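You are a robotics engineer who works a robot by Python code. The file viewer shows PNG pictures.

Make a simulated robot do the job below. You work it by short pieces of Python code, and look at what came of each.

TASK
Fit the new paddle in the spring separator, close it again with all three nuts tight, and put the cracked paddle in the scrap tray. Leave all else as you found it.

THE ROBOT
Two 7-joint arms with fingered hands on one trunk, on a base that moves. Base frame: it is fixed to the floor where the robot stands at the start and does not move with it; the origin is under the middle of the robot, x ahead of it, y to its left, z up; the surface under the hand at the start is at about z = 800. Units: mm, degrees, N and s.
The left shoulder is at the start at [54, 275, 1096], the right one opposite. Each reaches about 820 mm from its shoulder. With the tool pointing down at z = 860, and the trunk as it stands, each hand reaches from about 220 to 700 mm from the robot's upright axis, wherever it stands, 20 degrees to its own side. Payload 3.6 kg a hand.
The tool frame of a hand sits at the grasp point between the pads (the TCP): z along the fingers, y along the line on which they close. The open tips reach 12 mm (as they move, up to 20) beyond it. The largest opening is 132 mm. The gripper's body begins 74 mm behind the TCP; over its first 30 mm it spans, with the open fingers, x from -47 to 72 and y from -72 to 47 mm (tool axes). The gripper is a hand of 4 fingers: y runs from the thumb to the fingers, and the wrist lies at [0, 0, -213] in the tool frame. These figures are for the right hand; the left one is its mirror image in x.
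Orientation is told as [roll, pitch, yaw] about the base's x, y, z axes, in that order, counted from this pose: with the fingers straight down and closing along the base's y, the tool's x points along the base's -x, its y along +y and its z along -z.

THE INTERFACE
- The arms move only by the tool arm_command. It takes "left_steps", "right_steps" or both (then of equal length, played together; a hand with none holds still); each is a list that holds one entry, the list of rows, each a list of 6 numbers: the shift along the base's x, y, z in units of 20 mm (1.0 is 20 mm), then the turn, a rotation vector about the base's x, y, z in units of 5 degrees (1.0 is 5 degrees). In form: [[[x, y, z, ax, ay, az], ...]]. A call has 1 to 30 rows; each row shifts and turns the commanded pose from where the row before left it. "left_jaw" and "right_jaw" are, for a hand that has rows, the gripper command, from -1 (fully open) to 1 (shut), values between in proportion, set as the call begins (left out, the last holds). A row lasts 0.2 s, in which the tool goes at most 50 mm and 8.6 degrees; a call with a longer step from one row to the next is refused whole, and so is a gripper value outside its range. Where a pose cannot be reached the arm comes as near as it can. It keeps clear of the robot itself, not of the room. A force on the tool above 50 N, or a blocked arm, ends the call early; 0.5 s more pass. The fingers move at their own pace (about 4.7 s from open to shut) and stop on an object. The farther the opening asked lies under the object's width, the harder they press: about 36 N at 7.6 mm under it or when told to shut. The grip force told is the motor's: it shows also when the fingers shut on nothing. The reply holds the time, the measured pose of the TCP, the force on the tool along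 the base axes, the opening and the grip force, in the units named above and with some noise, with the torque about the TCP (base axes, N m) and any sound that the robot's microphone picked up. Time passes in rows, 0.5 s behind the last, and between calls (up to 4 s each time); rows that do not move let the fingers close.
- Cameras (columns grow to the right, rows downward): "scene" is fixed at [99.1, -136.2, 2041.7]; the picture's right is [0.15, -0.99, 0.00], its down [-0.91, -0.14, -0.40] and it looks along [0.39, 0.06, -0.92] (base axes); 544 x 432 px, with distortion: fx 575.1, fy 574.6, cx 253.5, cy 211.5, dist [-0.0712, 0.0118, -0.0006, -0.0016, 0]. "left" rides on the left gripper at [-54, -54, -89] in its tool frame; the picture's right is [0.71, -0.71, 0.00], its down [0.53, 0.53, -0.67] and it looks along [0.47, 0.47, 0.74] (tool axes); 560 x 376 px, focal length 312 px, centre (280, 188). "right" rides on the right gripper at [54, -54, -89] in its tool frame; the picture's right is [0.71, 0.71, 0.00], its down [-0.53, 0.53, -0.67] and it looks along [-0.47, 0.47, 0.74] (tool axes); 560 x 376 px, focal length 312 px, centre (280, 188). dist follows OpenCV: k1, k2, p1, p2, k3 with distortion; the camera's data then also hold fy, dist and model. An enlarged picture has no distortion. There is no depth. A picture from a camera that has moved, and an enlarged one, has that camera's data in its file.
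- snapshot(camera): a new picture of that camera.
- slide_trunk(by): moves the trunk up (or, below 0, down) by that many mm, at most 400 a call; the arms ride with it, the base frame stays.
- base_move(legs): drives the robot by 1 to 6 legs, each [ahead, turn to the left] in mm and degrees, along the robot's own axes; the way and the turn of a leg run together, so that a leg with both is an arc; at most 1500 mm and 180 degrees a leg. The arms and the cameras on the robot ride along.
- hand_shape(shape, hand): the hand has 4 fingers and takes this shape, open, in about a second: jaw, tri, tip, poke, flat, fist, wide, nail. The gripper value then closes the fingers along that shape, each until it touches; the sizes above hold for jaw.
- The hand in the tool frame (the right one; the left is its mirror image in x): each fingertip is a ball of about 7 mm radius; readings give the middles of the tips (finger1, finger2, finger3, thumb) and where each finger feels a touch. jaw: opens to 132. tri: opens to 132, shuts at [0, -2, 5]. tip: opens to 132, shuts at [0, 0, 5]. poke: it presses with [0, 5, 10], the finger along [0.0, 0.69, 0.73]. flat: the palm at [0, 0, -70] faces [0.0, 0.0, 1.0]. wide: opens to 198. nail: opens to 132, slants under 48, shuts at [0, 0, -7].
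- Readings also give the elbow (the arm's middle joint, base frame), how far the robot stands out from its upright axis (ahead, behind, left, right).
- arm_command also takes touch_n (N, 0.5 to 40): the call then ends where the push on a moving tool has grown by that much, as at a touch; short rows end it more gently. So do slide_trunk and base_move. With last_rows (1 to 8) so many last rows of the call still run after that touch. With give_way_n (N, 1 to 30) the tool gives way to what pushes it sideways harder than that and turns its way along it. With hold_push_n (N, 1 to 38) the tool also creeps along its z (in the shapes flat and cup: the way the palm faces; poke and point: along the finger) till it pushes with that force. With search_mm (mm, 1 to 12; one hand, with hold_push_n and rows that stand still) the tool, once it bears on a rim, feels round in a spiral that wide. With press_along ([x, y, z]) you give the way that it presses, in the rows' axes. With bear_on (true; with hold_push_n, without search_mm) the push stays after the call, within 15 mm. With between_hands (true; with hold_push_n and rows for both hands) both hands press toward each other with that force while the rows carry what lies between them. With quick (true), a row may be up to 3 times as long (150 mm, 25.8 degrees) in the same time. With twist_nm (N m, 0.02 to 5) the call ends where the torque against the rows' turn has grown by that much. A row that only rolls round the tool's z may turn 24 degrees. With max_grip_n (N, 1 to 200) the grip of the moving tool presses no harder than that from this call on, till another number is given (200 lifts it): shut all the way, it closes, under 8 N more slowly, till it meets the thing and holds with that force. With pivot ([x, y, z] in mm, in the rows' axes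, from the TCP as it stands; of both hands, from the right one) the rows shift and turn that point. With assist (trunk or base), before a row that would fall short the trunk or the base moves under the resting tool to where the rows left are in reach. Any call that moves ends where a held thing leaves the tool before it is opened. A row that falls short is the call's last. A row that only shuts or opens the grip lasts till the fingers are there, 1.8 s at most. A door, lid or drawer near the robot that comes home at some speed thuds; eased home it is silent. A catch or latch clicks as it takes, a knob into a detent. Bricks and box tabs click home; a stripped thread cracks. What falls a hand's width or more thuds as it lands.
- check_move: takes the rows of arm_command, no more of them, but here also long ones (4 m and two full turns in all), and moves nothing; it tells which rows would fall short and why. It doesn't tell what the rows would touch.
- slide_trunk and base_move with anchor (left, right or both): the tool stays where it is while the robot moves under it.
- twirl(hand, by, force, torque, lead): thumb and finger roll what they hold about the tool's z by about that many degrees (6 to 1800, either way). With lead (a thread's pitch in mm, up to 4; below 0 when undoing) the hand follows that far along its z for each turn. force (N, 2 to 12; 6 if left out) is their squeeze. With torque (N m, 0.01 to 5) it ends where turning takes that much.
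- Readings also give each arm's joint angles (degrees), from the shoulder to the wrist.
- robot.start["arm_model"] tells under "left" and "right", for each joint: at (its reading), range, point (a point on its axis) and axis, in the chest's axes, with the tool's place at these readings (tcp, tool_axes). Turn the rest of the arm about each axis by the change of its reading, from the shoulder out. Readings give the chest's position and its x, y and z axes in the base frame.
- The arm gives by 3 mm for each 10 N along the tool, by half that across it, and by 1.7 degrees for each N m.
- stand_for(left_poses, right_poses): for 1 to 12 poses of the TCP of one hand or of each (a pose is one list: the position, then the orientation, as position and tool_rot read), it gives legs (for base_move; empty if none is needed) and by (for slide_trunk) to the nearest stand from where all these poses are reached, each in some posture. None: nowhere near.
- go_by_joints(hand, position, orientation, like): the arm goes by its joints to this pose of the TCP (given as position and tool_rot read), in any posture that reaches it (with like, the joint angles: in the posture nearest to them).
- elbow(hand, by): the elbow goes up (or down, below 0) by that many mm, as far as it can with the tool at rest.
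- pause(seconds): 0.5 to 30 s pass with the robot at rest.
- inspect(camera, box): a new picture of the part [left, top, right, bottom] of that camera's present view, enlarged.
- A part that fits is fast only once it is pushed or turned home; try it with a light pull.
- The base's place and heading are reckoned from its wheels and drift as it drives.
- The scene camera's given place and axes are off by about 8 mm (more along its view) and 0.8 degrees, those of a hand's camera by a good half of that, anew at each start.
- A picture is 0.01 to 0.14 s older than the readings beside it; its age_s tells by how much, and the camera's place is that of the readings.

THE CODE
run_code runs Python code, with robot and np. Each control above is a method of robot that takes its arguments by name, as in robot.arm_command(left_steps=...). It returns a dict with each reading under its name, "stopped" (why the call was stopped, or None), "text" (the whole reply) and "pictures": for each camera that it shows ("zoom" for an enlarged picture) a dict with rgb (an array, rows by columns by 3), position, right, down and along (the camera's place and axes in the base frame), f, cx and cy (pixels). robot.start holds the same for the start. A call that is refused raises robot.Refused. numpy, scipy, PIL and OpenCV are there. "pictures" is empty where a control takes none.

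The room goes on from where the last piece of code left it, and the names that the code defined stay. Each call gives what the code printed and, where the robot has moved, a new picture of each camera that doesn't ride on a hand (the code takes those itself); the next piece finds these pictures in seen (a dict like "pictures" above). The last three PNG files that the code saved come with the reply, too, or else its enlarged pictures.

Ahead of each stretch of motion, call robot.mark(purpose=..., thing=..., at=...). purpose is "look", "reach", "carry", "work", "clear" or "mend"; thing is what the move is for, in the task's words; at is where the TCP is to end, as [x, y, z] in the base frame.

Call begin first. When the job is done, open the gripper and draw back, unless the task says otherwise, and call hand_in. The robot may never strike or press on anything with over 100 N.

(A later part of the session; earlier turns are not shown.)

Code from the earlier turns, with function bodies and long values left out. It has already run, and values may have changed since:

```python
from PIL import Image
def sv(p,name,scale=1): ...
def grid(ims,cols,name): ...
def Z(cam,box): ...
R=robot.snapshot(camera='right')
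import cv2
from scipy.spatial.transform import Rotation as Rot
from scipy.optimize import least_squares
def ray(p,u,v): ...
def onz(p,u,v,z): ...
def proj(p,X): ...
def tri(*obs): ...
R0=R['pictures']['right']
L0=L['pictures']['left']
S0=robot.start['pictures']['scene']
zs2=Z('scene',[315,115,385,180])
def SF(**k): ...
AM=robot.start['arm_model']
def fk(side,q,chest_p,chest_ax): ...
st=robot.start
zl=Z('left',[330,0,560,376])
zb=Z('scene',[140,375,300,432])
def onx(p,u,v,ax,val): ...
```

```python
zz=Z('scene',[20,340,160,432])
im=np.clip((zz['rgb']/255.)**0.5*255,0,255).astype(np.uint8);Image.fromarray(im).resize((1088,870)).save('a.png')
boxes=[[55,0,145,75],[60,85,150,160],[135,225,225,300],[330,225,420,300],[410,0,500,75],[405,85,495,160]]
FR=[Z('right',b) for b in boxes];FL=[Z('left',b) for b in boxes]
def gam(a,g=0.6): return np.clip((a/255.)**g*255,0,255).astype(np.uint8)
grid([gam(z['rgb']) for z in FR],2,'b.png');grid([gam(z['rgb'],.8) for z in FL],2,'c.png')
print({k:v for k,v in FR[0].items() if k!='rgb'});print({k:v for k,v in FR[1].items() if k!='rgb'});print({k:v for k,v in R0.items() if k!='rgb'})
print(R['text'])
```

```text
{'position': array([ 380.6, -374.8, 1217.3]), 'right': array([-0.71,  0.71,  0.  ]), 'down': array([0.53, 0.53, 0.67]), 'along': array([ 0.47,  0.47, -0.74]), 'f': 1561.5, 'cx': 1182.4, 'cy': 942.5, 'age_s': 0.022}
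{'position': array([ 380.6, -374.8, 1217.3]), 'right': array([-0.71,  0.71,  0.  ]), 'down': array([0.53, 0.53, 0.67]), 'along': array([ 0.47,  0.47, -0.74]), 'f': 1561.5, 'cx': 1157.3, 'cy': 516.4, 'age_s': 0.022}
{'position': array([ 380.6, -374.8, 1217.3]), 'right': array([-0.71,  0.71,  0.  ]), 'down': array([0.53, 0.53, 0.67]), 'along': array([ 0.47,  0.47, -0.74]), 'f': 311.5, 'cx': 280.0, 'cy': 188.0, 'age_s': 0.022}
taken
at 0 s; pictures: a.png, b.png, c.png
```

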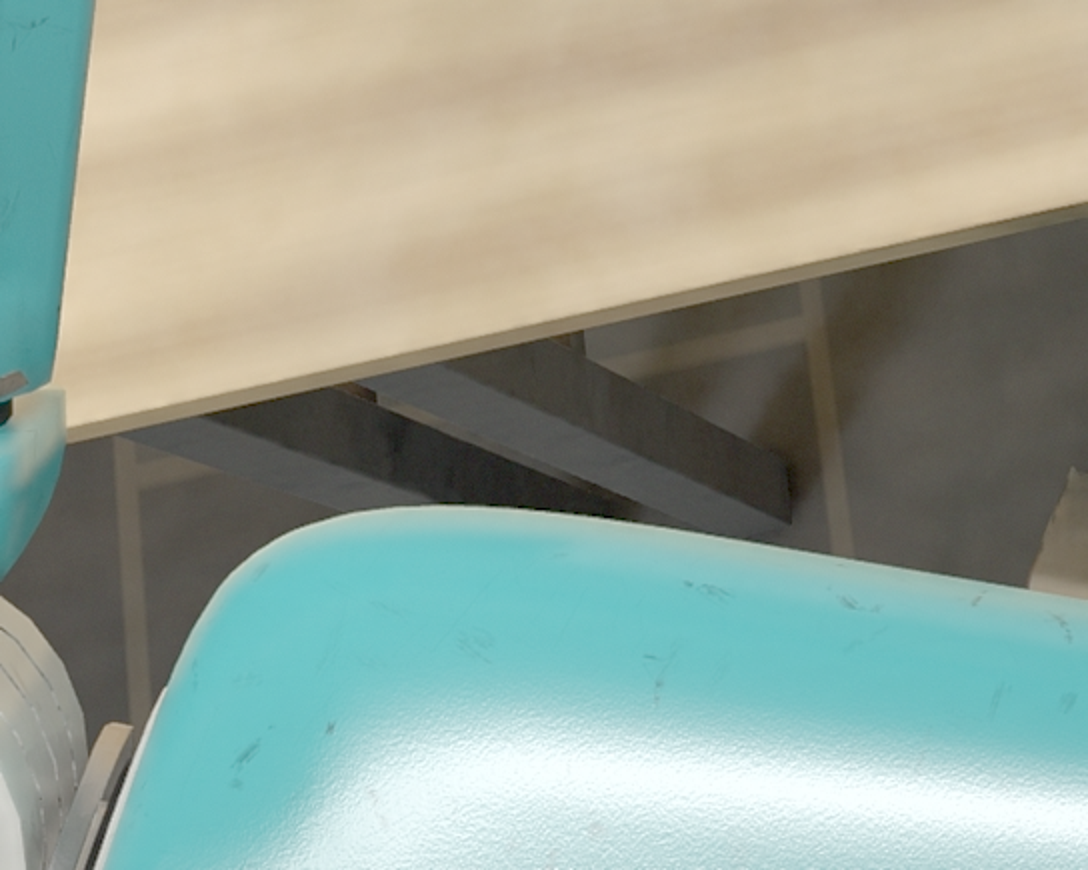

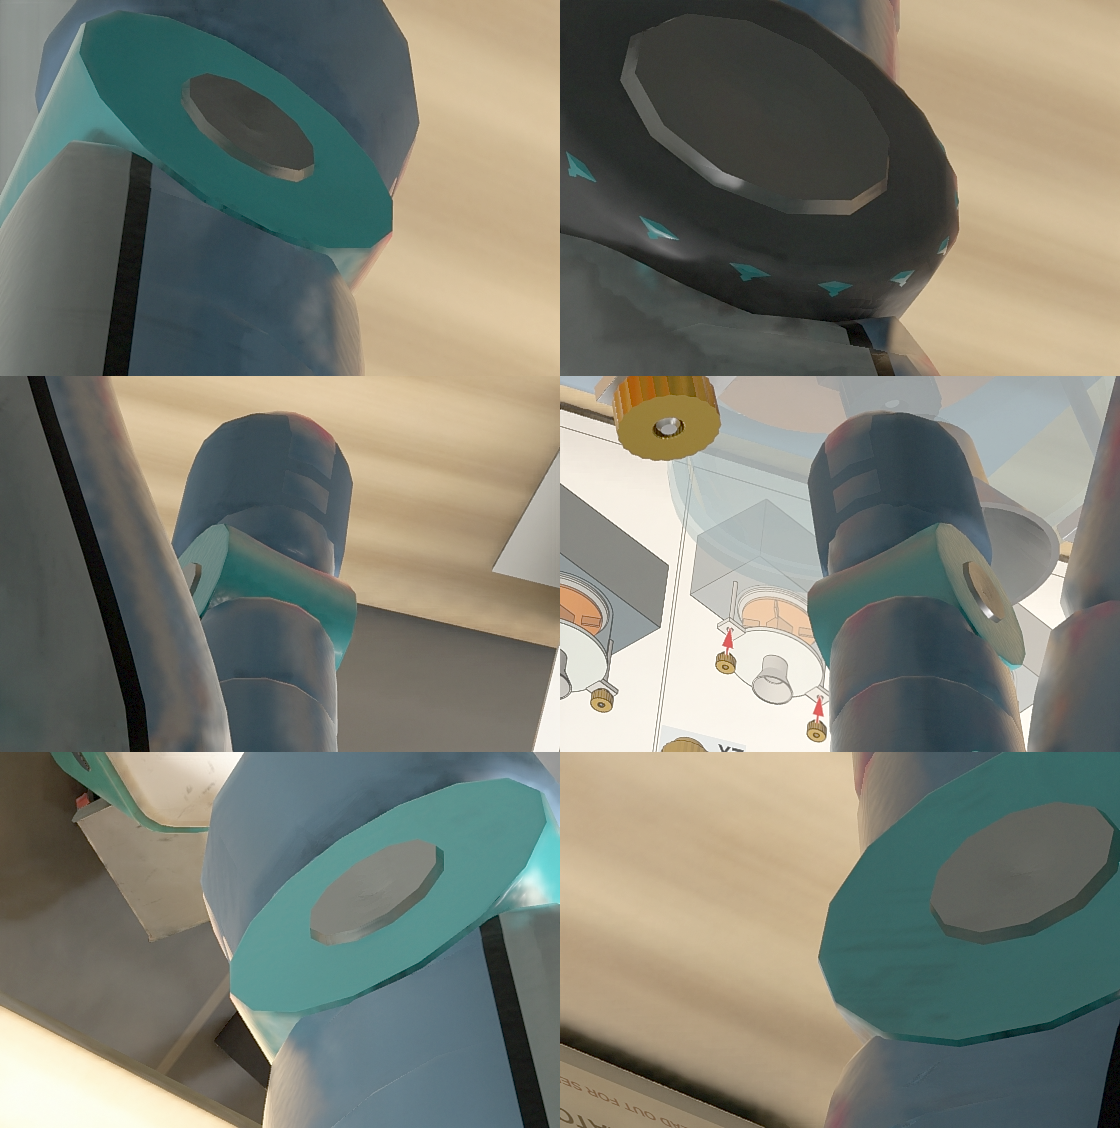

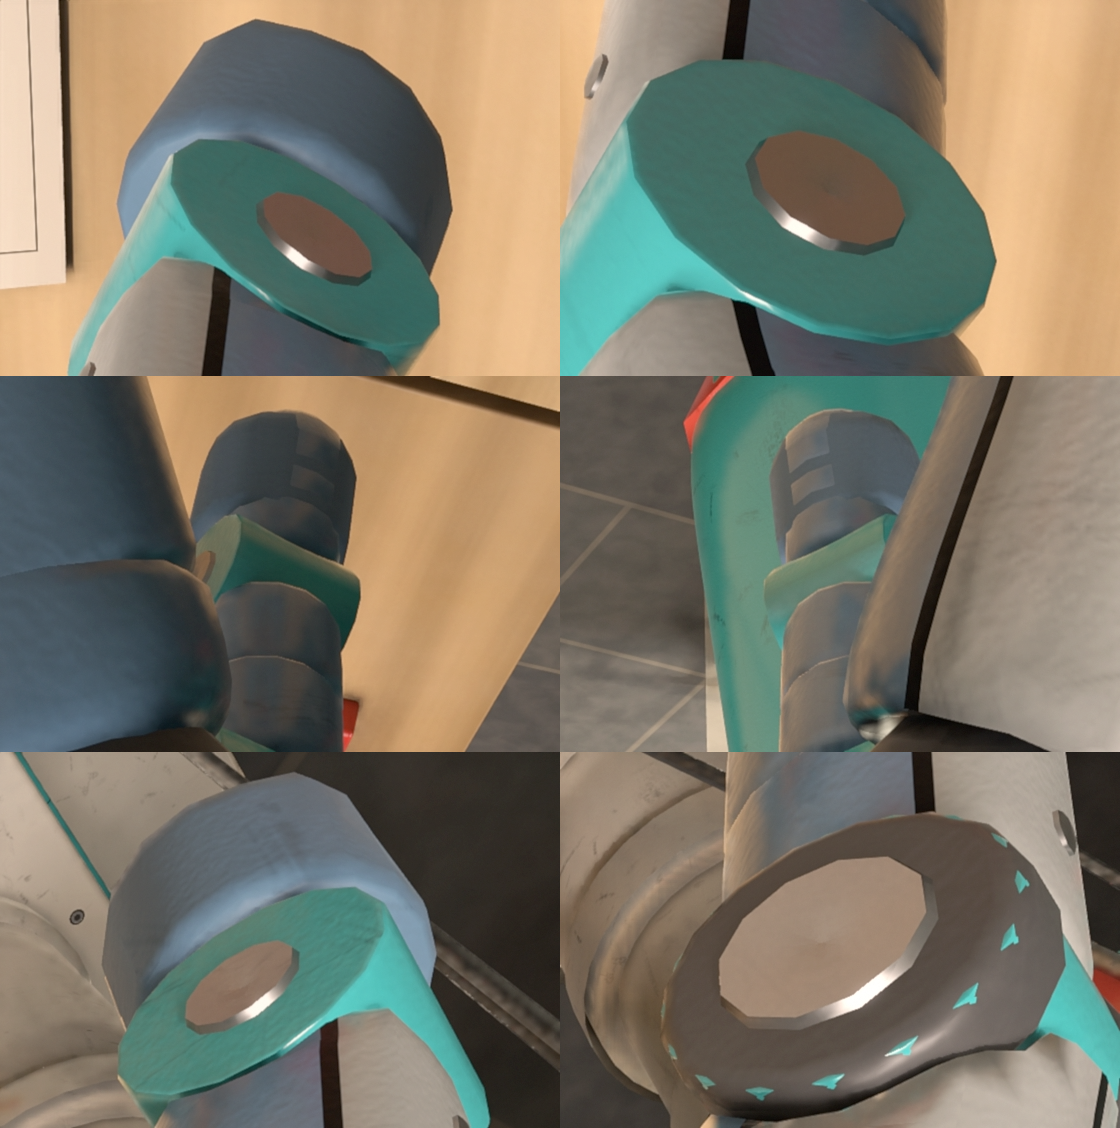

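```python
TH=np.radians(21.5);U=np.array([np.cos(TH),np.sin(TH),0]);V=np.array([-np.sin(TH),np.cos(TH),0])
def uv(p): p=np.array(p,float);return np.array([p[:2]@U[:2],p[:2]@V[:2]])
print('leg',uv(onz(zz,395,260,0)),uv(onz(S0,375,345,0)))
R00=np.diag([-1.,1,-1])
def TR(rpy): return Rot.from_euler('xyz',rpy,degrees=True).as_matrix()@R00
def camM(p): return np.array([p['right'],p['down'],p['along']]).T
for s,p in (('right',R0),('left',L0)):
    T=TR(st[s+'_tool_rot']);print(T.T@(p['position']-np.array(st[s+'_position'])));print(np.round(T.T@camM(p),4).tolist())
def nomM(s):
    sg=1 if s=='right' else -1
    a=np.array([-0.4724*sg,0.4724,0.7441]);a/=np.linalg.norm(a);r=np.array([1,sg,0])/2**.5;d=np.cross(a,r)
    return np.array([r,d,a]).T,np.array([53.9*sg,-53.9,-88.7])
print(nomM('right'),nomM('left'))
def toolcam(s,p,c):
    M,t=nomM(s);M2=M@Rot.from_rotvec(np.radians(c[3:6])).as_matrix()
    return dict(position=t+M@np.array(c[:3]),right=M2[:,0],down=M2[:,1],along=M2[:,2],f=p['f'],cx=p['cx'],cy=p['cy'])
hub={'right':[(FR[0],251,121,(0,-1),(1,0)),(FR[4],374,135,(1,0),(0,-1)),(FR[2],184,214,(-1,0),(0,-1)),(FR[3],426,215,(0,1),(1,0))],
     'left':[(FL[0],317,235,(-1,0),(0,-1)),(FL[4],239,233,(0,-1),(-1,0)),(FL[2],199,202,(0,1),(-1,0))]}
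ball={'right':[(FR[2],270,113,(-1,0)),(FR[3],331,113,(0,1))],'left':[(FL[2],277,109,(0,1)),(FL[3],289,108,(1,0))]}
def fres(cR,cL,g):
    r,w,zc=g;o=[]
    for s,c in (('right',cR),('left',cL)):
        for p,u,v,a,b in hub[s]:
            o+=list((proj(toolcam(s,p,c),[a[0]*r+b[0]*w,a[1]*r+b[1]*w,zc])[0]-[u,v])/3)
        for p,u,v,a in ball[s]:
            o+=list((proj(toolcam(s,p,c),[a[0]*72.8,a[1]*72.8,5])[0]-[u,v])/8)
    return o
f=lambda x: np.r_[fres(x[:6],x[6:12],x[12:]),x[:3]/4,x[3:6]/.4,x[6:9]/4,x[9:12]/.4]
sol=least_squares(f,np.r_[np.zeros(12),73,8,-12]);print(sol.x,sol.fun,np.sqrt(np.diag(np.linalg.inv(sol.jac.T@sol.jac))))
```

```text
leg [327.7  236.08] [ 310.89 -664.75]
[ 53.05 -52.6  -88.61]
[[0.7074, -0.5246, -0.4736], [0.7068, 0.5253, 0.4738], [0.0002, -0.6699, 0.7424]]
[-53.04 -55.71 -87.99]
[[0.7064, 0.5276, 0.4718], [-0.7078, 0.5259, 0.4716], [0.0006, -0.6672, 0.7449]]
(array([[ 0.71, -0.53, -0.47],
       [ 0.71,  0.53,  0.47],
       [ 0.  , -0.67,  0.74]]), array([ 53.9, -53.9, -88.7])) (array([[ 0.71,  0.53,  0.47],
       [-0.71,  0.53,  0.47],
       [ 0.  , -0.67,  0.74]]), array([-53.9, -53.9, -88.7]))
[ -0.88   3.11   1.13   0.08  -0.    -0.17   0.6    2.06  -7.33   0.05
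   0.06   0.07  68.48   6.79 -11.7 ] [ 0.58  1.51  0.62 -1.31 -1.32 -0.66 -0.99  0.22 -0.37 -0.03  0.41  0.36
 -0.12 -0.09  0.04  0.14 -0.02 -0.02  0.25 -0.03  0.33 -0.08 -0.22  0.78
  0.28  0.21 -0.01 -0.42  0.15  0.51 -1.83  0.13  0.15  0.18] [0.41 0.65 1.09 0.19 0.19 0.12 0.62 0.72 1.2  0.23 0.28 0.17 0.87 0.2
 0.68]
at 0 s; pictures: none, as the robot has not moved
```

```python
def show(r,keys=None):
    for k in r:
        if k in('text','pictures','arm_model'):continue
        if keys is None or any(x in k for x in keys): print(k,r[k])
robot.mark(purpose='reach',thing='brass nuts of the spring separator',at=[544,-108,970])
r=robot.hand_shape(shape='tip',hand='right')
r=robot.hand_shape(shape='tip',hand='left');print(r['text'])
R1=robot.snapshot(camera='right')['pictures']['right'];L1=robot.snapshot(camera='left')['pictures']['left']
zr5=Z('right',[290,110,480,290]);zr6=Z('right',[115,165,200,230]);zr7=Z('right',[330,190,440,290])
grid([L1['rgb'],R1['rgb'],zr5['rgb'],zr6['rgb']],2,'a.png');sv(zr7,'b.png',2)
for p in (R0,R1,zr5,zr6):print(p['position'],np.round(p['along'],4).tolist())
```

```text
time: 1.8
left_position: [417.1, 46.8, 1113.3]
left_tool_rot: [0.0, 0.1, -0.1]
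left_force: [-0.3, 0.3, 0.7]
left_wrist_torque: [0.02, -0.04, -0.01]
left_opening: 131.9
left_grip_force: 0.0
left_shape: tip
left_fingertips: [[-95.1, -0.2, -7.7], [0.6, 72.8, 5.6], [95.5, 0.1, -8.1], [0.2, -73.6, 4.3]]
left_joint angles: [109.4, 33.2, -55.2, 83.4, -71.9, 112.8, -9.5]
left_elbow: [347.7, 297.3, 1206.4]
right_position: [433.6, -322.4, 1128.1]
right_tool_rot: [0.0, 0.1, 0.0]
right_force: [-0.3, -0.1, 0.6]
right_wrist_torque: [0.02, 0.02, 0.0]
right_opening: 131.8
right_grip_force: 0.1
right_shape: tip
right_fingertips: [[94.4, -0.3, -7.9], [-0.1, 71.4, 5.0], [-94.4, 0.1, -8.0], [0.2, -73.5, 4.7]]
right_joint angles: [102.9, 74.3, -60.0, 92.9, -67.1, 115.2, 138.6]
right_elbow: [242.6, -495.2, 1210.0]
trunk travel left (down, up): [-348.0, 327.0]
robot x, y, heading: [5.1, 2.5, -0.0]
stands out: [539.0, 252.0, 369.0, 563.0]
chest position: [15.1, 0.3, 1070.6]
chest axes: [[0.9979, 0.0, -0.0645], [0.0, 1.0, 0.0], [0.0645, 0.0, 0.9979]]
[ 380.6 -374.8 1217.3] [0.4723, 0.4738, -0.7432]
[ 380.8 -375.  1216.9] [0.4717, 0.4738, -0.7436]
[ 380.8 -375.  1216.9] [0.4717, 0.4738, -0.7436]
[ 380.8 -375.  1216.9] [0.4717, 0.4738, -0.7436]
at 2 s; pictures: scene, a.png, b.png
```

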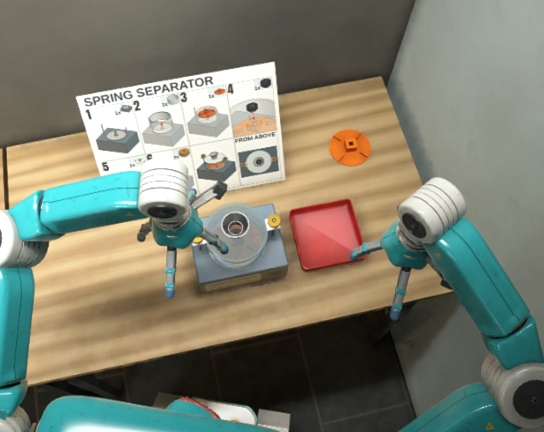

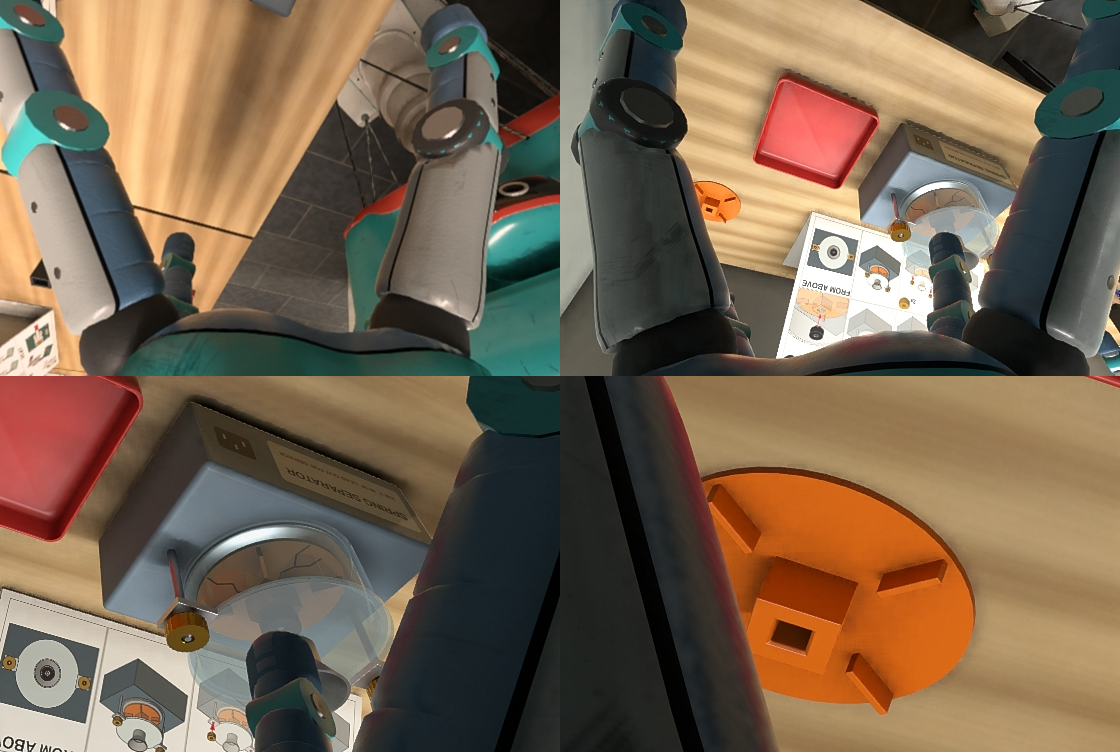

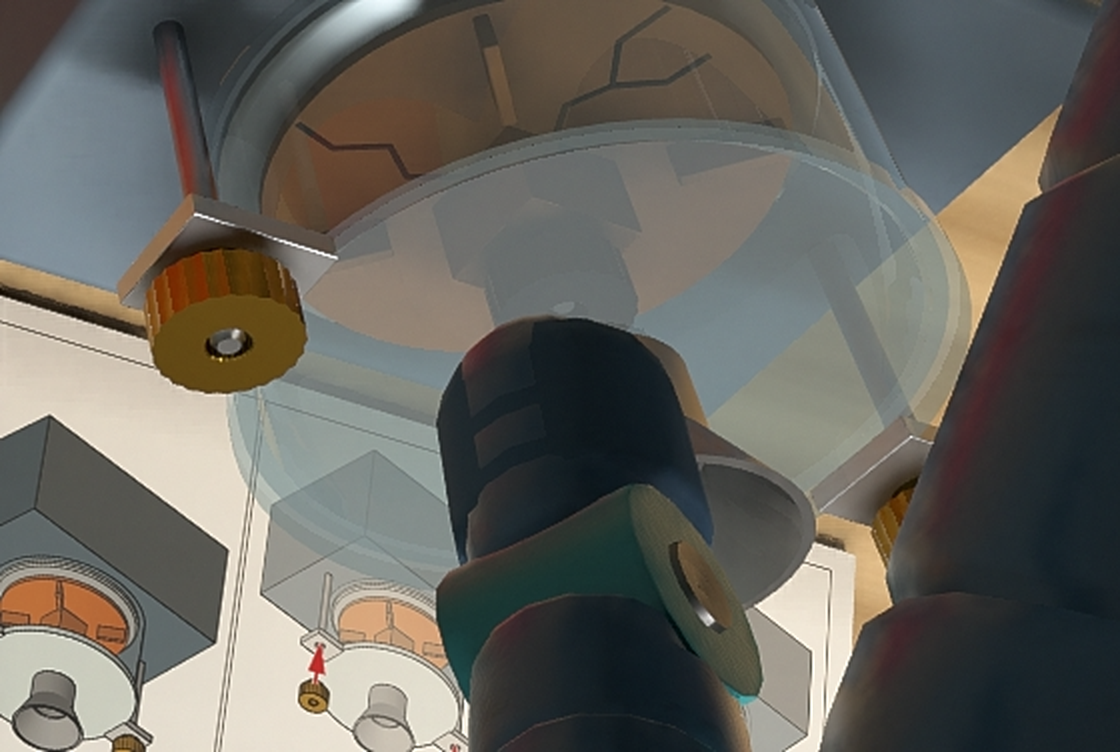

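```python
robot.mark(purpose='reach',thing='spring separator',at=[641,-134,1128])
r=robot.base_move(legs=[[75,0],[42,21.5]]);print(r['text'])
R2=robot.snapshot(camera='right')['pictures']['right'];L2=robot.snapshot(camera='left')['pictures']['left']
grid([L2['rgb'],R2['rgb']],2,'a.png')
```

```text
time: 4.4
left_position: [497.1, 182.2, 1114.6]
left_tool_rot: [0.0, 0.1, 20.7]
left_force: [0.3, 0.1, 0.0]
left_wrist_torque: [0.0, 0.01, -0.01]
left_opening: 131.8
left_grip_force: 0.0
left_shape: tip
left_fingertips: [[-96.2, 0.3, -9.2], [0.6, 72.8, 5.6], [96.2, 0.7, -8.6], [0.2, -73.6, 4.3]]
left_joint angles: [109.4, 33.2, -55.2, 83.4, -71.9, 112.8, -9.5]
left_elbow: [344.3, 395.7, 1210.9]
right_position: [644.0, -155.0, 1127.3]
right_tool_rot: [-0.1, 0.0, 20.7]
right_force: [-0.1, 0.2, -0.1]
right_wrist_torque: [-0.02, -0.03, 0.01]
right_opening: 131.8
right_grip_force: 0.0
right_shape: tip
right_fingertips: [[94.4, -0.3, -7.9], [-0.1, 71.4, 5.0], [-94.4, 0.1, -8.0], [0.2, -73.5, 4.7]]
right_joint angles: [103.0, 74.3, -60.0, 92.8, -67.1, 115.3, 138.6]
right_elbow: [526.6, -385.7, 1210.5]
trunk travel left (down, up): [-348.0, 327.0]
robot x, y, heading: [125.2, -5.8, 20.8]
stands out: [539.0, 261.0, 369.0, 563.0]
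chest position: [138.0, -2.5, 1071.5]
chest axes: [[0.9338, 0.3519, -0.0646], [-0.3526, 0.9358, 0.0001], [0.0605, 0.0227, 0.9979]]
at 4 s; pictures: scene, a.png
```

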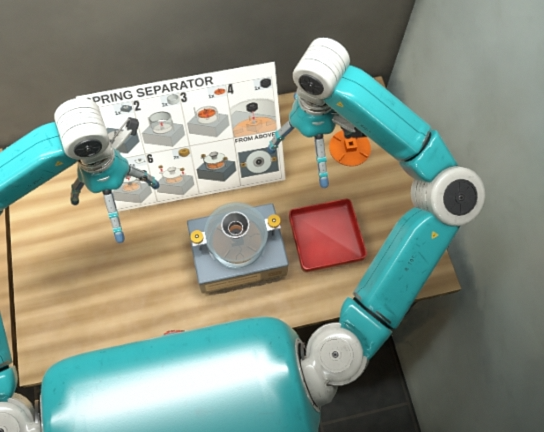

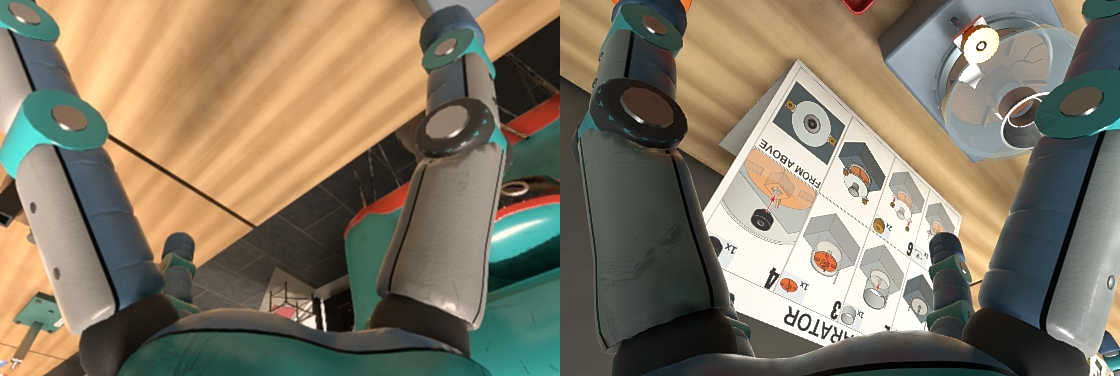

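```python
st2=r
S2=seen['scene']
zs5=Z('scene',[183,195,293,283]);sv(zs5,'a.png',2)
zr8=Z('right',[325,0,545,165]);sv(zr8,'b.png',2)
zs6=Z('scene',[95,140,205,215]);sv(zs6,'c.png',2)
```

```text
at 4 s; pictures: a.png, b.png, c.png
```

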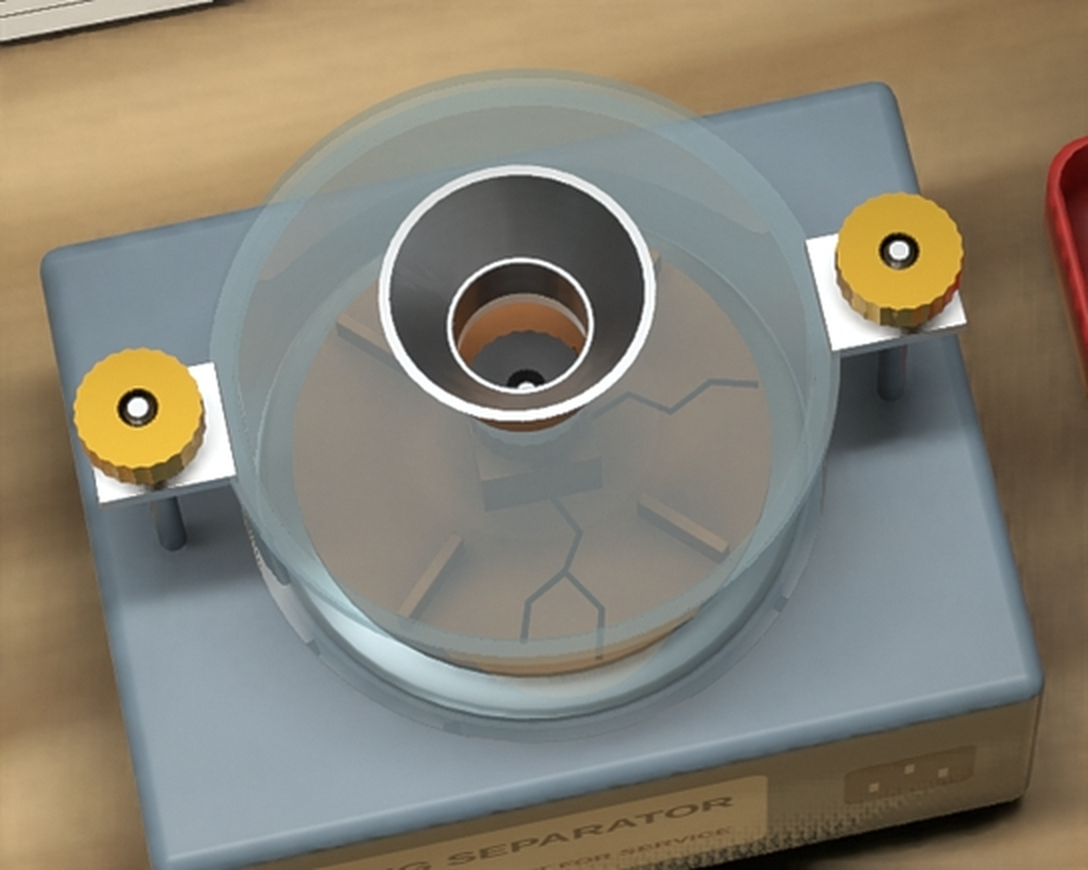

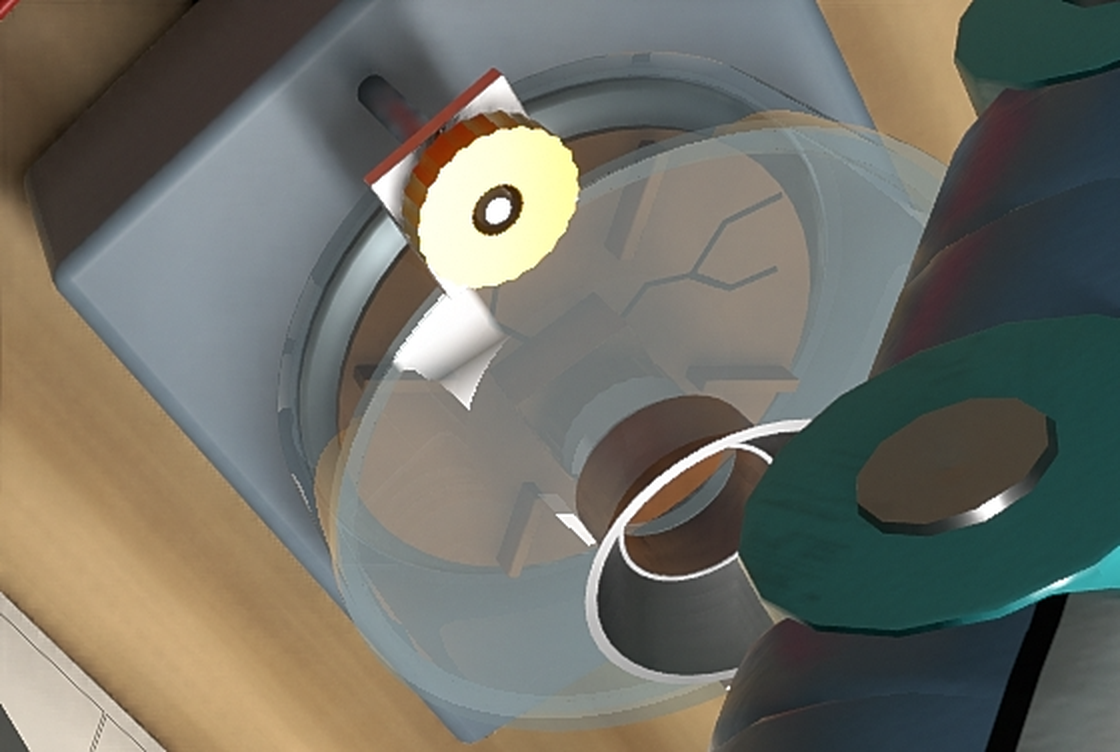

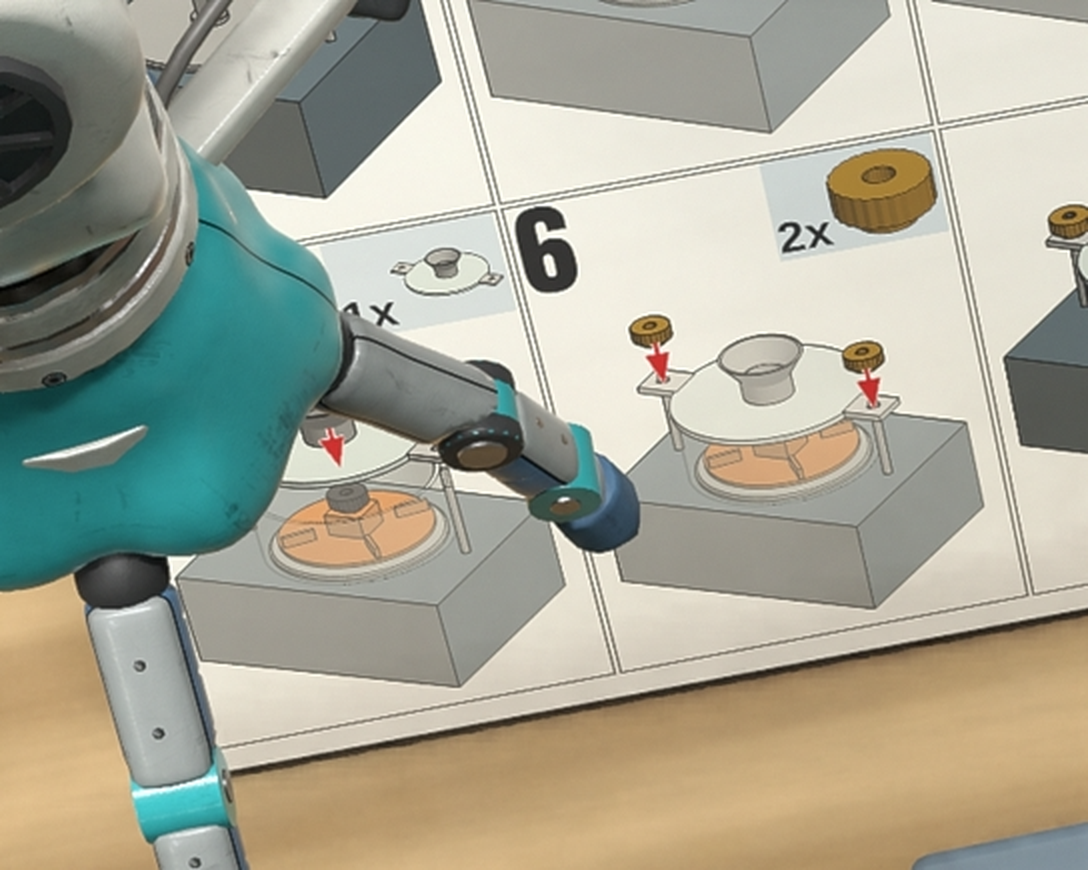

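```python
def ZC(cam,u,v,w):
    W,H=(544,432) if cam=='scene' else (560,376)
    h=w*H/W
    l=min(max(u-w/2,0),W-w);t=min(max(v-h/2,0),H-h)
    return Z(cam,[int(round(l)),int(round(t)),int(round(l+w)),int(round(t+h))])
tipsZ=[]
for s in ('left','right'):
    T=TR(st2[s+'_tool_rot']);P=np.array(st2[s+'_position'])
    for i,t in enumerate(st2[s+'_fingertips']):
        X=P+T@np.array(t);u,v=proj(S2,X)[0];z=ZC('scene',u,v,50)
        im=z['rgb'].copy();q=proj(z,X)[0];cv2.circle(im,(int(q[0]),int(q[1])),int(7*z['f']/np.dot(X-z['position'],z['along'])),(255,0,0),1)
        tipsZ.append((s,i,X,z,im))
grid([t[4] for t in tipsZ[:4]],2,'a.png');grid([t[4] for t in tipsZ[4:]],2,'b.png')
zs7=ZC('scene',275,175,50);zr9=ZC('right',240,80,90);zs8=ZC('scene',262,85,60);zr10=ZC('right',190,230,110)
grid([zs7['rgb'],zr9['rgb'],zs8['rgb'],zr10['rgb']],2,'c.png')
```

```text
at 4 s; pictures: a.png, b.png, c.png
```

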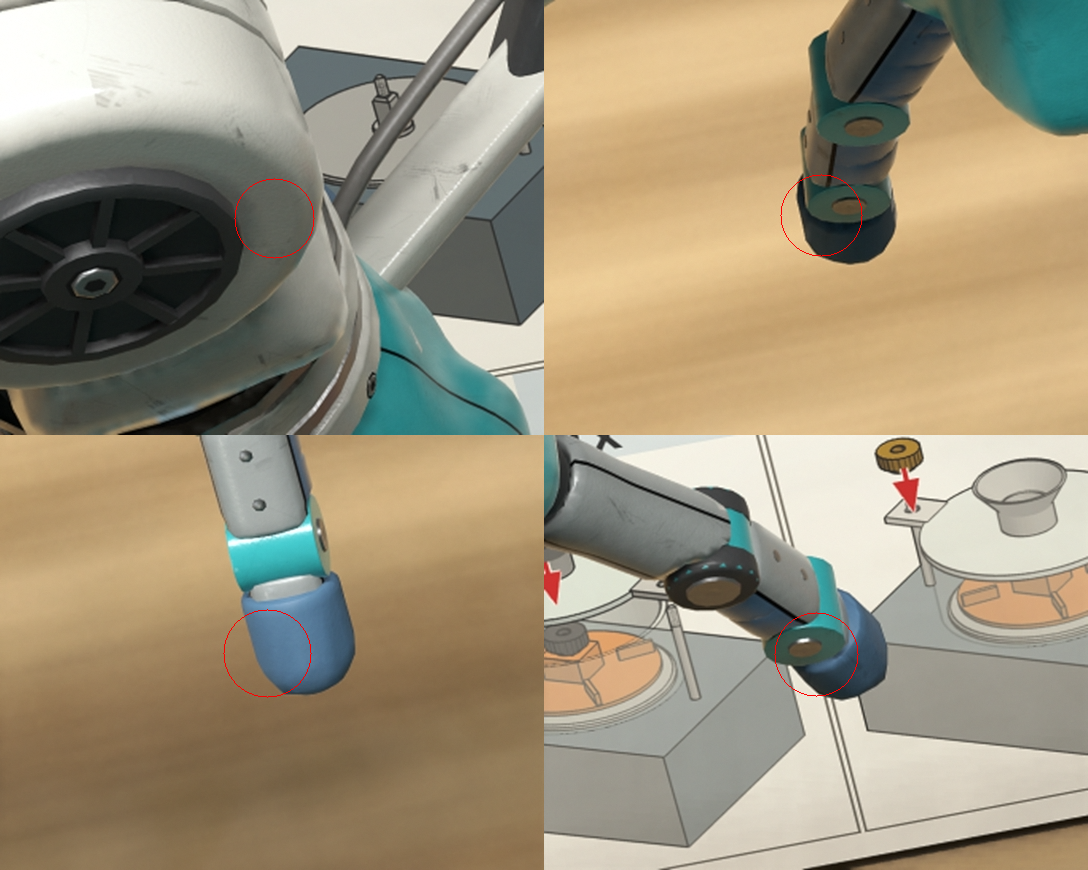

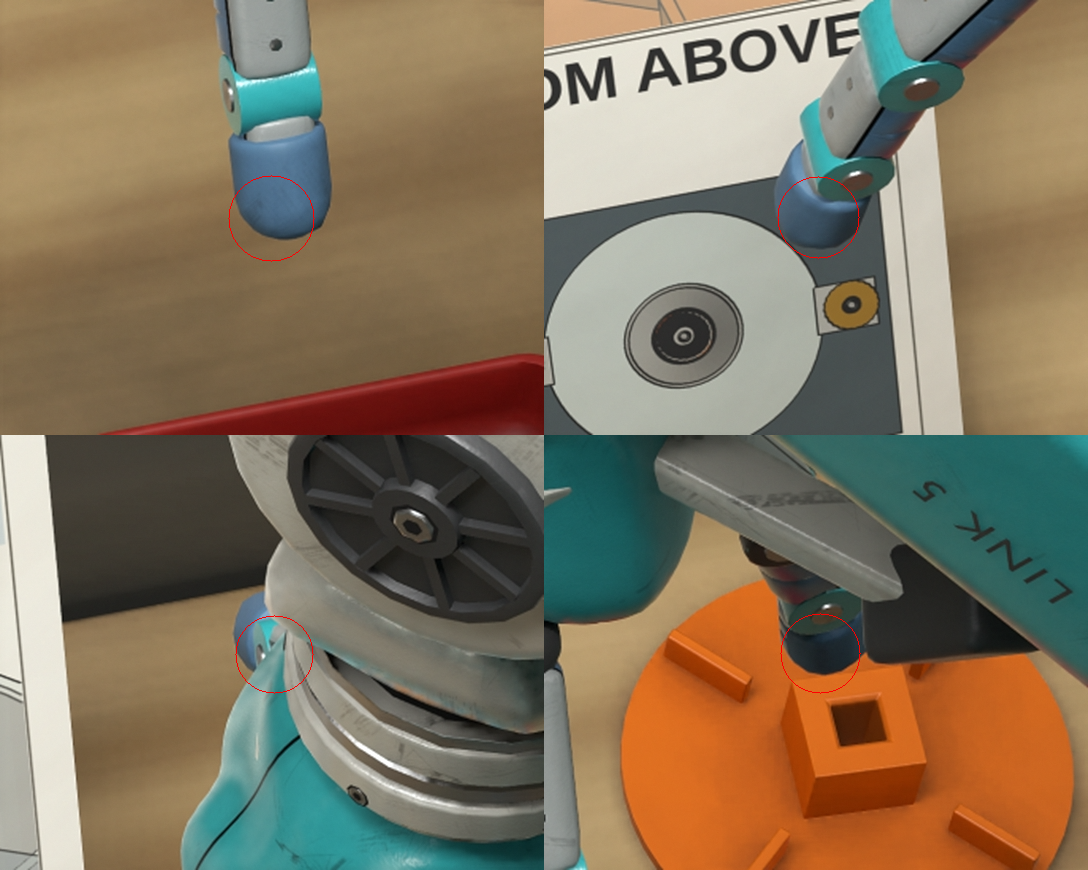

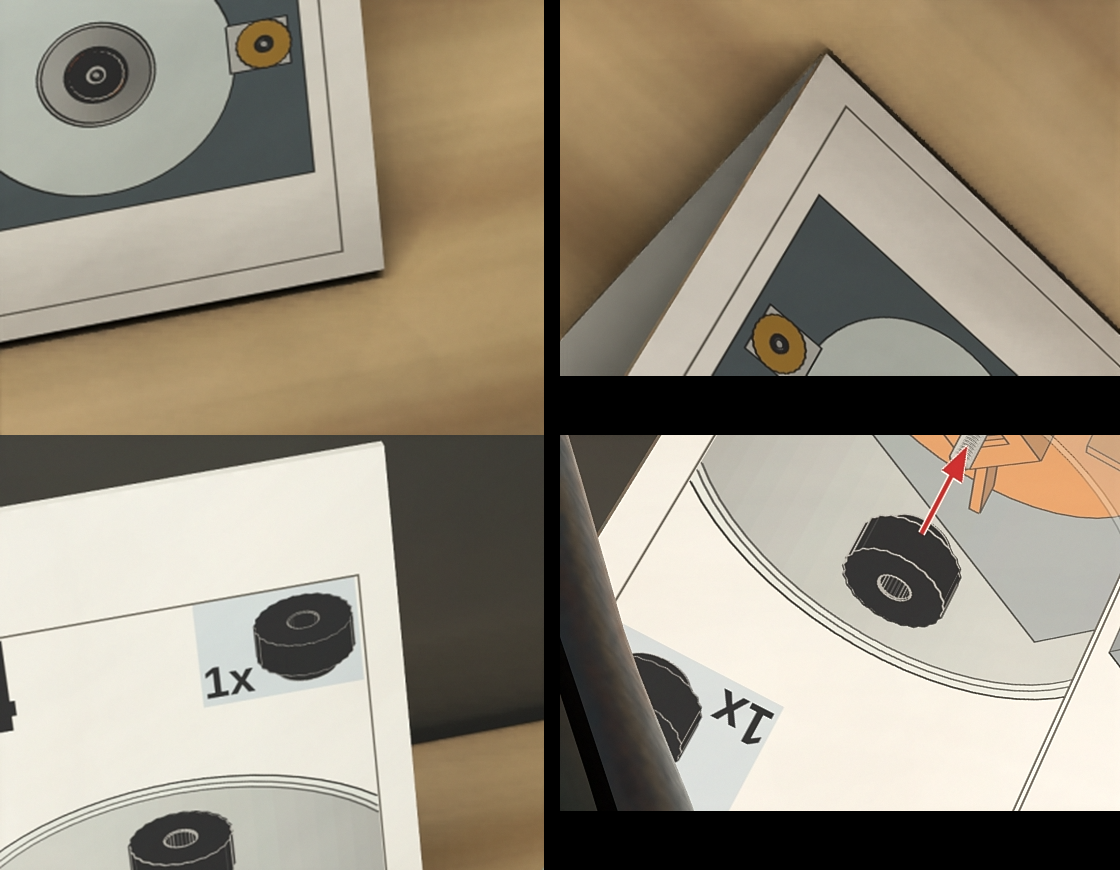

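```python
OBS=[]  # name, cam, view, pic, u, v, sigma
def ob(name,cam,view,p,u,v,s=1.0): OBS.append((name,cam,view,{k:p[k] for k in p if k!='rgb'},u,v,s))
def sc(n,p,u,v,s=1.0): ob(n,'scene','S',p,u,v,s)
for n,u,v,s in (('studR',899,250,.7),('studL',138,407,.7),('studC',526,387,1),('footR',891,389,2),('footL',174,538,2),('earR_nr',967,322,1),('earR_nl',833,351,1),('crY',567,574,1),('cr1',712,382,1),('cr2',673,411,1),('earL_nr',236,477,1),('earL_fr',215,364,1)): sc(n,zs5,u/2,v/2,s)
for n,u,v,s in (('studR',498,209,.7),('footR',373,90,2),('earR_nr',502,76,1),('earR_fr',371,186,1),('crY',694,275,1)): ob(n,'right','R2',zr8,u/2,v/2,s)
for n,u,v,s in (('studR',229,344,1),('studC',564,308,1.5),('footR',169,31,2),('footL',822,245,3),('earR_nr',194,212,1),('earR_nl',337,258,1),('earR_fr',120,300,1),('crY',613,84,1),('cr1',332,148,1),('cr2',391,147,1),('earL_nr',909,434,1.5),('earL_fr',818,512,1.5)): ob(n,'right','R0',zr7,u/2,v/2,s)
sc('sh1',zs7,343,251);ob('sh1','right','R2',zr9,286,107);sc('sh2',zs7,315,172);ob('sh2','right','R2',zr9,259,195)
sc('sh3',zs7,264,44);ob('sh3','right','R2',zr9,219,344);ob('sh3','right','R0',zr5,9,287);sc('sh4',zs7,96,75);ob('sh4','right','R0',zr5,48,297)
sc('sh5',zs8,181,404);ob('sh5','right','R2',zr10,334,152);sc('sh6',tipsZ[3][3],354,15);ob('sh6','right','R0',zr7,157,350.5)
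for n,a,b in (('ph_nl',(791-544,224),(840-560,620-376)),('ph_fl',(781-544,164),(822-560,676-376)),('ph_nr',(863-544,215),(755-560,597-376)),('pb_nl',(788-544,249),(857-560,579-376)),('pb_nr',(857-544,240),(775-560,555-376))):
    sc(n,zs2,*a,1.5);ob(n,'right','R0',zr6,*b,1.5)
SH=[(tipsZ[1][3],304,207,'left',1),(tipsZ[3][3],261,213,'left',-1),(tipsZ[5][3],313,181,'right',1),(tipsZ[7][3],284,178,'right',-1)]
def corr(p,c,dv=None,odo=None):
    M=camM(p);t=np.array(p['position'],float)+M@np.array(c[:3]);M=M@Rot.from_rotvec(np.radians(c[3:6])).as_matrix()
    if dv is not None:
        t=t+dv[:3];M=Rot.from_rotvec(np.radians(dv[3:6])).as_matrix()@M
    if odo is not None:
        Q=Rot.from_euler('z',odo[2],degrees=True).as_matrix();t=Q@t+[odo[0],odo[1],0];M=Q@M
    q=dict(p);q.update(position=t,right=M[:,0],down=M[:,1],along=M[:,2]);return q
CONS=[lambda P:(P['studR']-P['footR'])[:2]/.3,lambda P:(P['studL']-P['footL'])[:2]/.3,lambda P:[(P['studL']-P['studR'])[2]/.2,(P['footL']-P['footR'])[2]/.2],
      lambda P:((P['studL']+P['studR'])/2-P['studC'])[:2]/.2, lambda P:[(P[k][2]-P['earR_nr'][2])/.3 for k in('earR_nl','earR_fr','earL_nr','earL_fr')]]
INIT={'studL':np.array([487,38,970.])}
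CAL={'scene':np.zeros(6),'right':sol.x[:6],'left':sol.x[6:12]};G=sol.x[12:];PTS={};DV={}
def solve(verbose=True):
    global G,ODO
    names=sorted({o[0] for o in OBS});views=sorted({o[2] for o in OBS if o[1]!='scene'})
    X0=[]
    for n in names:
        oo=[(o[3],o[4],o[5]) for o in OBS if o[0]==n]
        X0.append(PTS[n] if n in PTS else INIT[n] if n in INIT else tri(*oo)[0])
    x0=np.r_[CAL['scene'],CAL['right'],CAL['left'],G,np.zeros(3),np.zeros(6*len(views)),np.ravel(X0)]
    def un(x):
        C={'scene':x[:6],'right':x[6:12],'left':x[12:18]};k=24+6*len(views)
        return C,x[18:21],x[21:24],dict(zip(views,x[24:k].reshape(-1,6))),dict(zip(names,x[k:].reshape(-1,3)))
    def F(x):
        C,g,odo,dv,P=un(x);o=[];cache={}
        for n,cam,view,p,u,v,s in OBS:
            key=(view,tuple(p['position']))
            if key not in cache: cache[key]=corr(p,C[cam],dv.get(view),odo if view in('R0','L0') else None)
            q=dict(p);q.update({k:cache[key][k] for k in('position','right','down','along')})
            o+=list((proj(q,P[n])[0]-[u,v])/s)
        for p,u,v,s,sg in SH:
            X=np.array(st2[s+'_position'])+TR(st2[s+'_tool_rot'])@[g[1],sg*g[0],g[2]]
            o+=list((proj(corr(p,C['scene']),X)[0]-[u,v])/6)
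        o+=fres(C['right'],C['left'],g)
        for c in CONS:o+=list(c(P))
        o+=list(C['scene']/[8,8,12,.8,.8,.8])+list(C['right']/[4,4,6,.45,.45,.45])+list(C['left']/[4,4,6,.45,.45,.45])+list(odo/[5,5,.7])
        for v in dv.values(): o+=list(v/[.7,.7,.7,.12,.12,.12])
        return np.array(o)
    so=least_squares(F,x0,max_nfev=12);C,G,ODO,dv,P=un(so.x);CAL.update(C);PTS.update(P);DV.update(dv)
    sd=np.sqrt(np.diag(np.linalg.pinv(so.jac.T@so.jac)));SD=un(sd)
    print('cal',CAL,'sd',SD[0],'odo',ODO,'G',G,'cost',so.cost,len(so.fun)-len(x0))
    for n in names:
        if verbose is True or n in verbose:print(n,P[n],SD[4][n])
    for i,o in enumerate(OBS):
        e=so.fun[2*i:2*i+2]
        if np.abs(e).max()>2:print('res',o[0],o[2],e*o[6])
    print(DV)
solve()
print(np.linalg.norm(PTS['studL']-PTS['studR']), np.degrees(np.arctan2(*(PTS['studL']-PTS['studR'])[1::-1]))-90)
```

```text
cal {'scene': array([ 4.09, 20.23, -2.37,  0.91, -0.47,  1.11]), 'right': array([-1.  ,  3.34,  0.52,  0.22,  0.06, -0.21]), 'left': array([ 0.55,  2.14, -8.03,  0.11,  0.09,  0.07])} sd {'scene': array([3.39, 3.35, 2.46, 0.18, 0.17, 0.11]), 'right': array([0.31, 0.52, 0.66, 0.15, 0.14, 0.09]), 'left': array([0.67, 0.66, 0.7 , 0.24, 0.31, 0.18])} odo [ 1.3  -5.42  0.25] G [ 68.93   6.75 -11.57] cost 94.81701615288507 71
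cr1 [539.32 -64.15 895.46] [0.97 0.82 1.54]
cr2 [530.87 -56.77 896.1 ] [0.96 0.82 1.53]
crY [491.05 -39.54 894.78] [0.93 0.74 1.44]
earL_fr [507.97  35.09 947.6 ] [0.9  0.76 1.25]
earL_nr [483.96  26.15 947.41] [0.88 0.75 1.25]
earR_fr [ 563.54 -109.39  947.62] [0.85 0.72 1.23]
earR_nl [529.44 -91.76 947.57] [0.85 0.69 1.24]
earR_nr [ 539.73 -118.38  947.57] [0.82 0.66 1.22]
footL [491.21  46.63 884.43] [0.9  0.75 1.6 ]
footR [ 547.26 -102.82  884.45] [0.86 0.69 1.59]
pb_nl [ 818.32 -249.77  808.94] [2.36 1.35 3.  ]
pb_nr [ 823.03 -274.26  813.  ] [2.44 1.39 3.07]
ph_fl [ 839.76 -242.23  831.67] [2.33 1.34 2.8 ]
ph_nl [ 819.42 -249.08  825.76] [2.29 1.33 2.84]
ph_nr [ 823.06 -274.1   831.28] [2.35 1.36 2.89]
sh1 [ 725.15 -101.52  810.35] [1.38 1.04 2.39]
sh2 [733.66 -93.66 829.77] [1.35 1.01 2.25]
sh3 [746.46 -80.23 860.96] [1.3  0.96 1.94]
sh4 [732.64 -45.54 863.17] [1.59 0.95 2.32]
sh5 [799.72 -22.32 990.  ] [1.14 0.82 1.39]
sh6 [707.75 188.47 832.4 ] [1.68 1.36 2.35]
studC [519.25 -28.07 927.8 ] [0.81 0.64 1.41]
studL [491.28  46.61 962.78] [0.86 0.7  1.2 ]
studR [ 547.14 -102.87  962.79] [0.8  0.63 1.18]
res footL R0 [-4.52  7.55]
res earL_nr R0 [-1.15  3.94]
res sh3 R0 [-2.86 -0.64]
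res sh4 R0 [-3.05  1.75]
res sh6 S [ 0.94 -2.55]
res sh6 R0 [ 5.9  -4.51]
{'R0': array([ 0.02, -0.11,  0.74, -0.1 ,  0.11,  0.02]), 'R2': array([ 0.45,  0.48, -0.45,  0.1 , -0.09,  0.11])}
159.58101845909425 20.486379036141685
at 4 s; pictures: none, as the robot has not moved
```

```python
LAST=st2
def pos(s): return np.array(LAST[s+'_position'],float)
def jaw(w): return float(np.clip(1-w/66.,-1,1))
def rounded(pts,rad):
    pts=[np.array(p,float) for p in pts];o=[pts[0]]
    for i in range(1,len(pts)-1):
        a,b,c=pts[i-1],pts[i],pts[i+1];la,lc=np.linalg.norm(a-b),np.linalg.norm(c-b)
        ra=min(rad,la*(0.5 if i>1 else 0.7));rc=min(rad,lc*(0.5 if i<len(pts)-2 else 0.7))
        p0=b+(a-b)/la*ra;p2=b+(c-b)/lc*rc
        o+=[(1-t)**2*p0+2*t*(1-t)*b+t*t*p2 for t in np.linspace(0,1,12)]
    o.append(pts[-1]);return np.array(o)
def rows(s,wps,rpy=None,n=None,step=22,rad=40,turn=(0,1),start=None):
    P=rounded([pos(s) if start is None else start]+list(wps),rad);d=np.r_[0,np.cumsum(np.linalg.norm(np.diff(P,axis=0),axis=1))]
    rv=np.zeros(3) if rpy is None else np.degrees(Rot.from_matrix(TR(rpy)@TR(LAST[s+'_tool_rot']).T).as_rotvec())
    if n is None: n=int(min(30,max(2,np.ceil(d[-1]/step),np.ceil(np.linalg.norm(rv)/4.5/(turn[1]-turn[0])))))
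    t=np.linspace(0,1,n+1);e=0.35*t+0.65*(3*t*t-2*t**3)
    Q=np.stack([np.interp(e*d[-1],d,P[:,k]) for k in range(3)],1)
    w=np.clip((e-turn[0])/(turn[1]-turn[0]),0,1)
    return [np.c_[np.diff(Q,axis=0)/20,np.outer(np.diff(w),rv)/5].round(5).tolist()]
def rel(d,n=1,rv=(0,0,0)): return [[[float(x)/20/n for x in d]+[float(x)/5/n for x in rv] for _ in range(n)]]
def brief(r,ss=('right','left')):
    global LAST
    LAST=r
    print('t',r['time'],'stopped',r['stopped'],'chest',r['chest position'])
    for s in ss: print(' ',s,r[s+'_position'],r[s+'_tool_rot'],'F',r[s+'_force'],'T',r[s+'_wrist_torque'],'open',r[s+'_opening'],'grip',r[s+'_grip_force'],'\n   tips',r[s+'_fingertips'],'q',r[s+'_joint angles'],'elbow uv',uv(r[s+'_elbow']))
    for k in r:
        if k not in st and k not in('text','pictures'):print('  *',k,r[k])
    return r
def go(s,steps,j=None,**k):
    a={s+'_steps':steps}
    if j is not None:a[s+'_jaw']=j
    return brief(robot.arm_command(**a,**k),(s,))
def chk(s,steps): print(robot.check_move(**{s+'_steps':steps})['text'])
YAW=20.6
rw=rows('right',[[547,-103,1060],[547,-103,1000]],[0,0,YAW],n=13,rad=60);chk('right',rw)
chk('left',rows('left',[[491,47,1060],[491,47,962]],[0,0,YAW]))
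chk('left',rows('left',[[519,-28,1040],[519,-28,960]],[0,0,YAW]))
chk('right',rows('right',[[832,-259,900],[832,-259,820]],[0,0,15]))
robot.mark(purpose='reach',thing='right brass nut',at=[547,-103,962])
r=go('right',rw,jaw(42))
R3=robot.snapshot(camera='right')['pictures']['right'];sv(R3,'a.png',2)
zr11=ZC('right',280,140,170);sv(zr11,'b.png',2)
```

```text
every row is in reach
right fingertips at the last pose, as now bent (base frame): [[457.0, -137.0, 1010.0], [521.0, -36.0, 997.0], [635.0, -71.0, 1010.0], [572.0, -172.0, 997.0]]
every row is in reach
left fingertips at the last pose, as now bent (base frame): [[580.0, 80.0, 972.0], [464.0, 115.0, 957.0], [400.0, 13.0, 971.0], [516.0, -22.0, 958.0]]
left hand would fall short: row 9, 10 (row 9: the arm would meet the robot's body; short by 24.0 mm and 0.0 degrees; no clear posture reaches the last pose from here; it does with the tool turned by [-14.0, -5.0, 0.0] degrees about the base axes; with assist the robot looks for a place from which the rows are in reach)
left fingertips at the last pose, as now bent (base frame): [[608.0, 5.0, 969.0], [493.0, 40.0, 955.0], [428.0, -62.0, 969.0], [544.0, -97.0, 955.0]]
every row is in reach
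right fingertips at the last pose, as now bent (base frame): [[739.0, -284.0, 830.0], [813.0, -190.0, 817.0], [923.0, -235.0, 830.0], [850.0, -330.0, 817.0]]
t 8.0 stopped None chest [136.9, -2.3, 1070.5]
  right [547.8, -103.8, 1002.4] [-0.1, 0.0, 20.6] F [-0.4, 0.4, 0.0] T [0.01, -0.02, -0.03] open 42.3 grip 0.1 
   tips [[90.3, 0.2, -4.0], [0.4, 28.2, 4.7], [-93.1, 0.7, -7.0], [0.2, -27.8, 4.6]] q [103.1, 76.0, -74.5, 124.3, -66.0, 90.3, 160.7] elbow uv [ 345.02 -560.13]
  * right joints allow a turn about the tool's z of [10.0, -340.0]
at 8 s; pictures: scene, a.png, b.png
```

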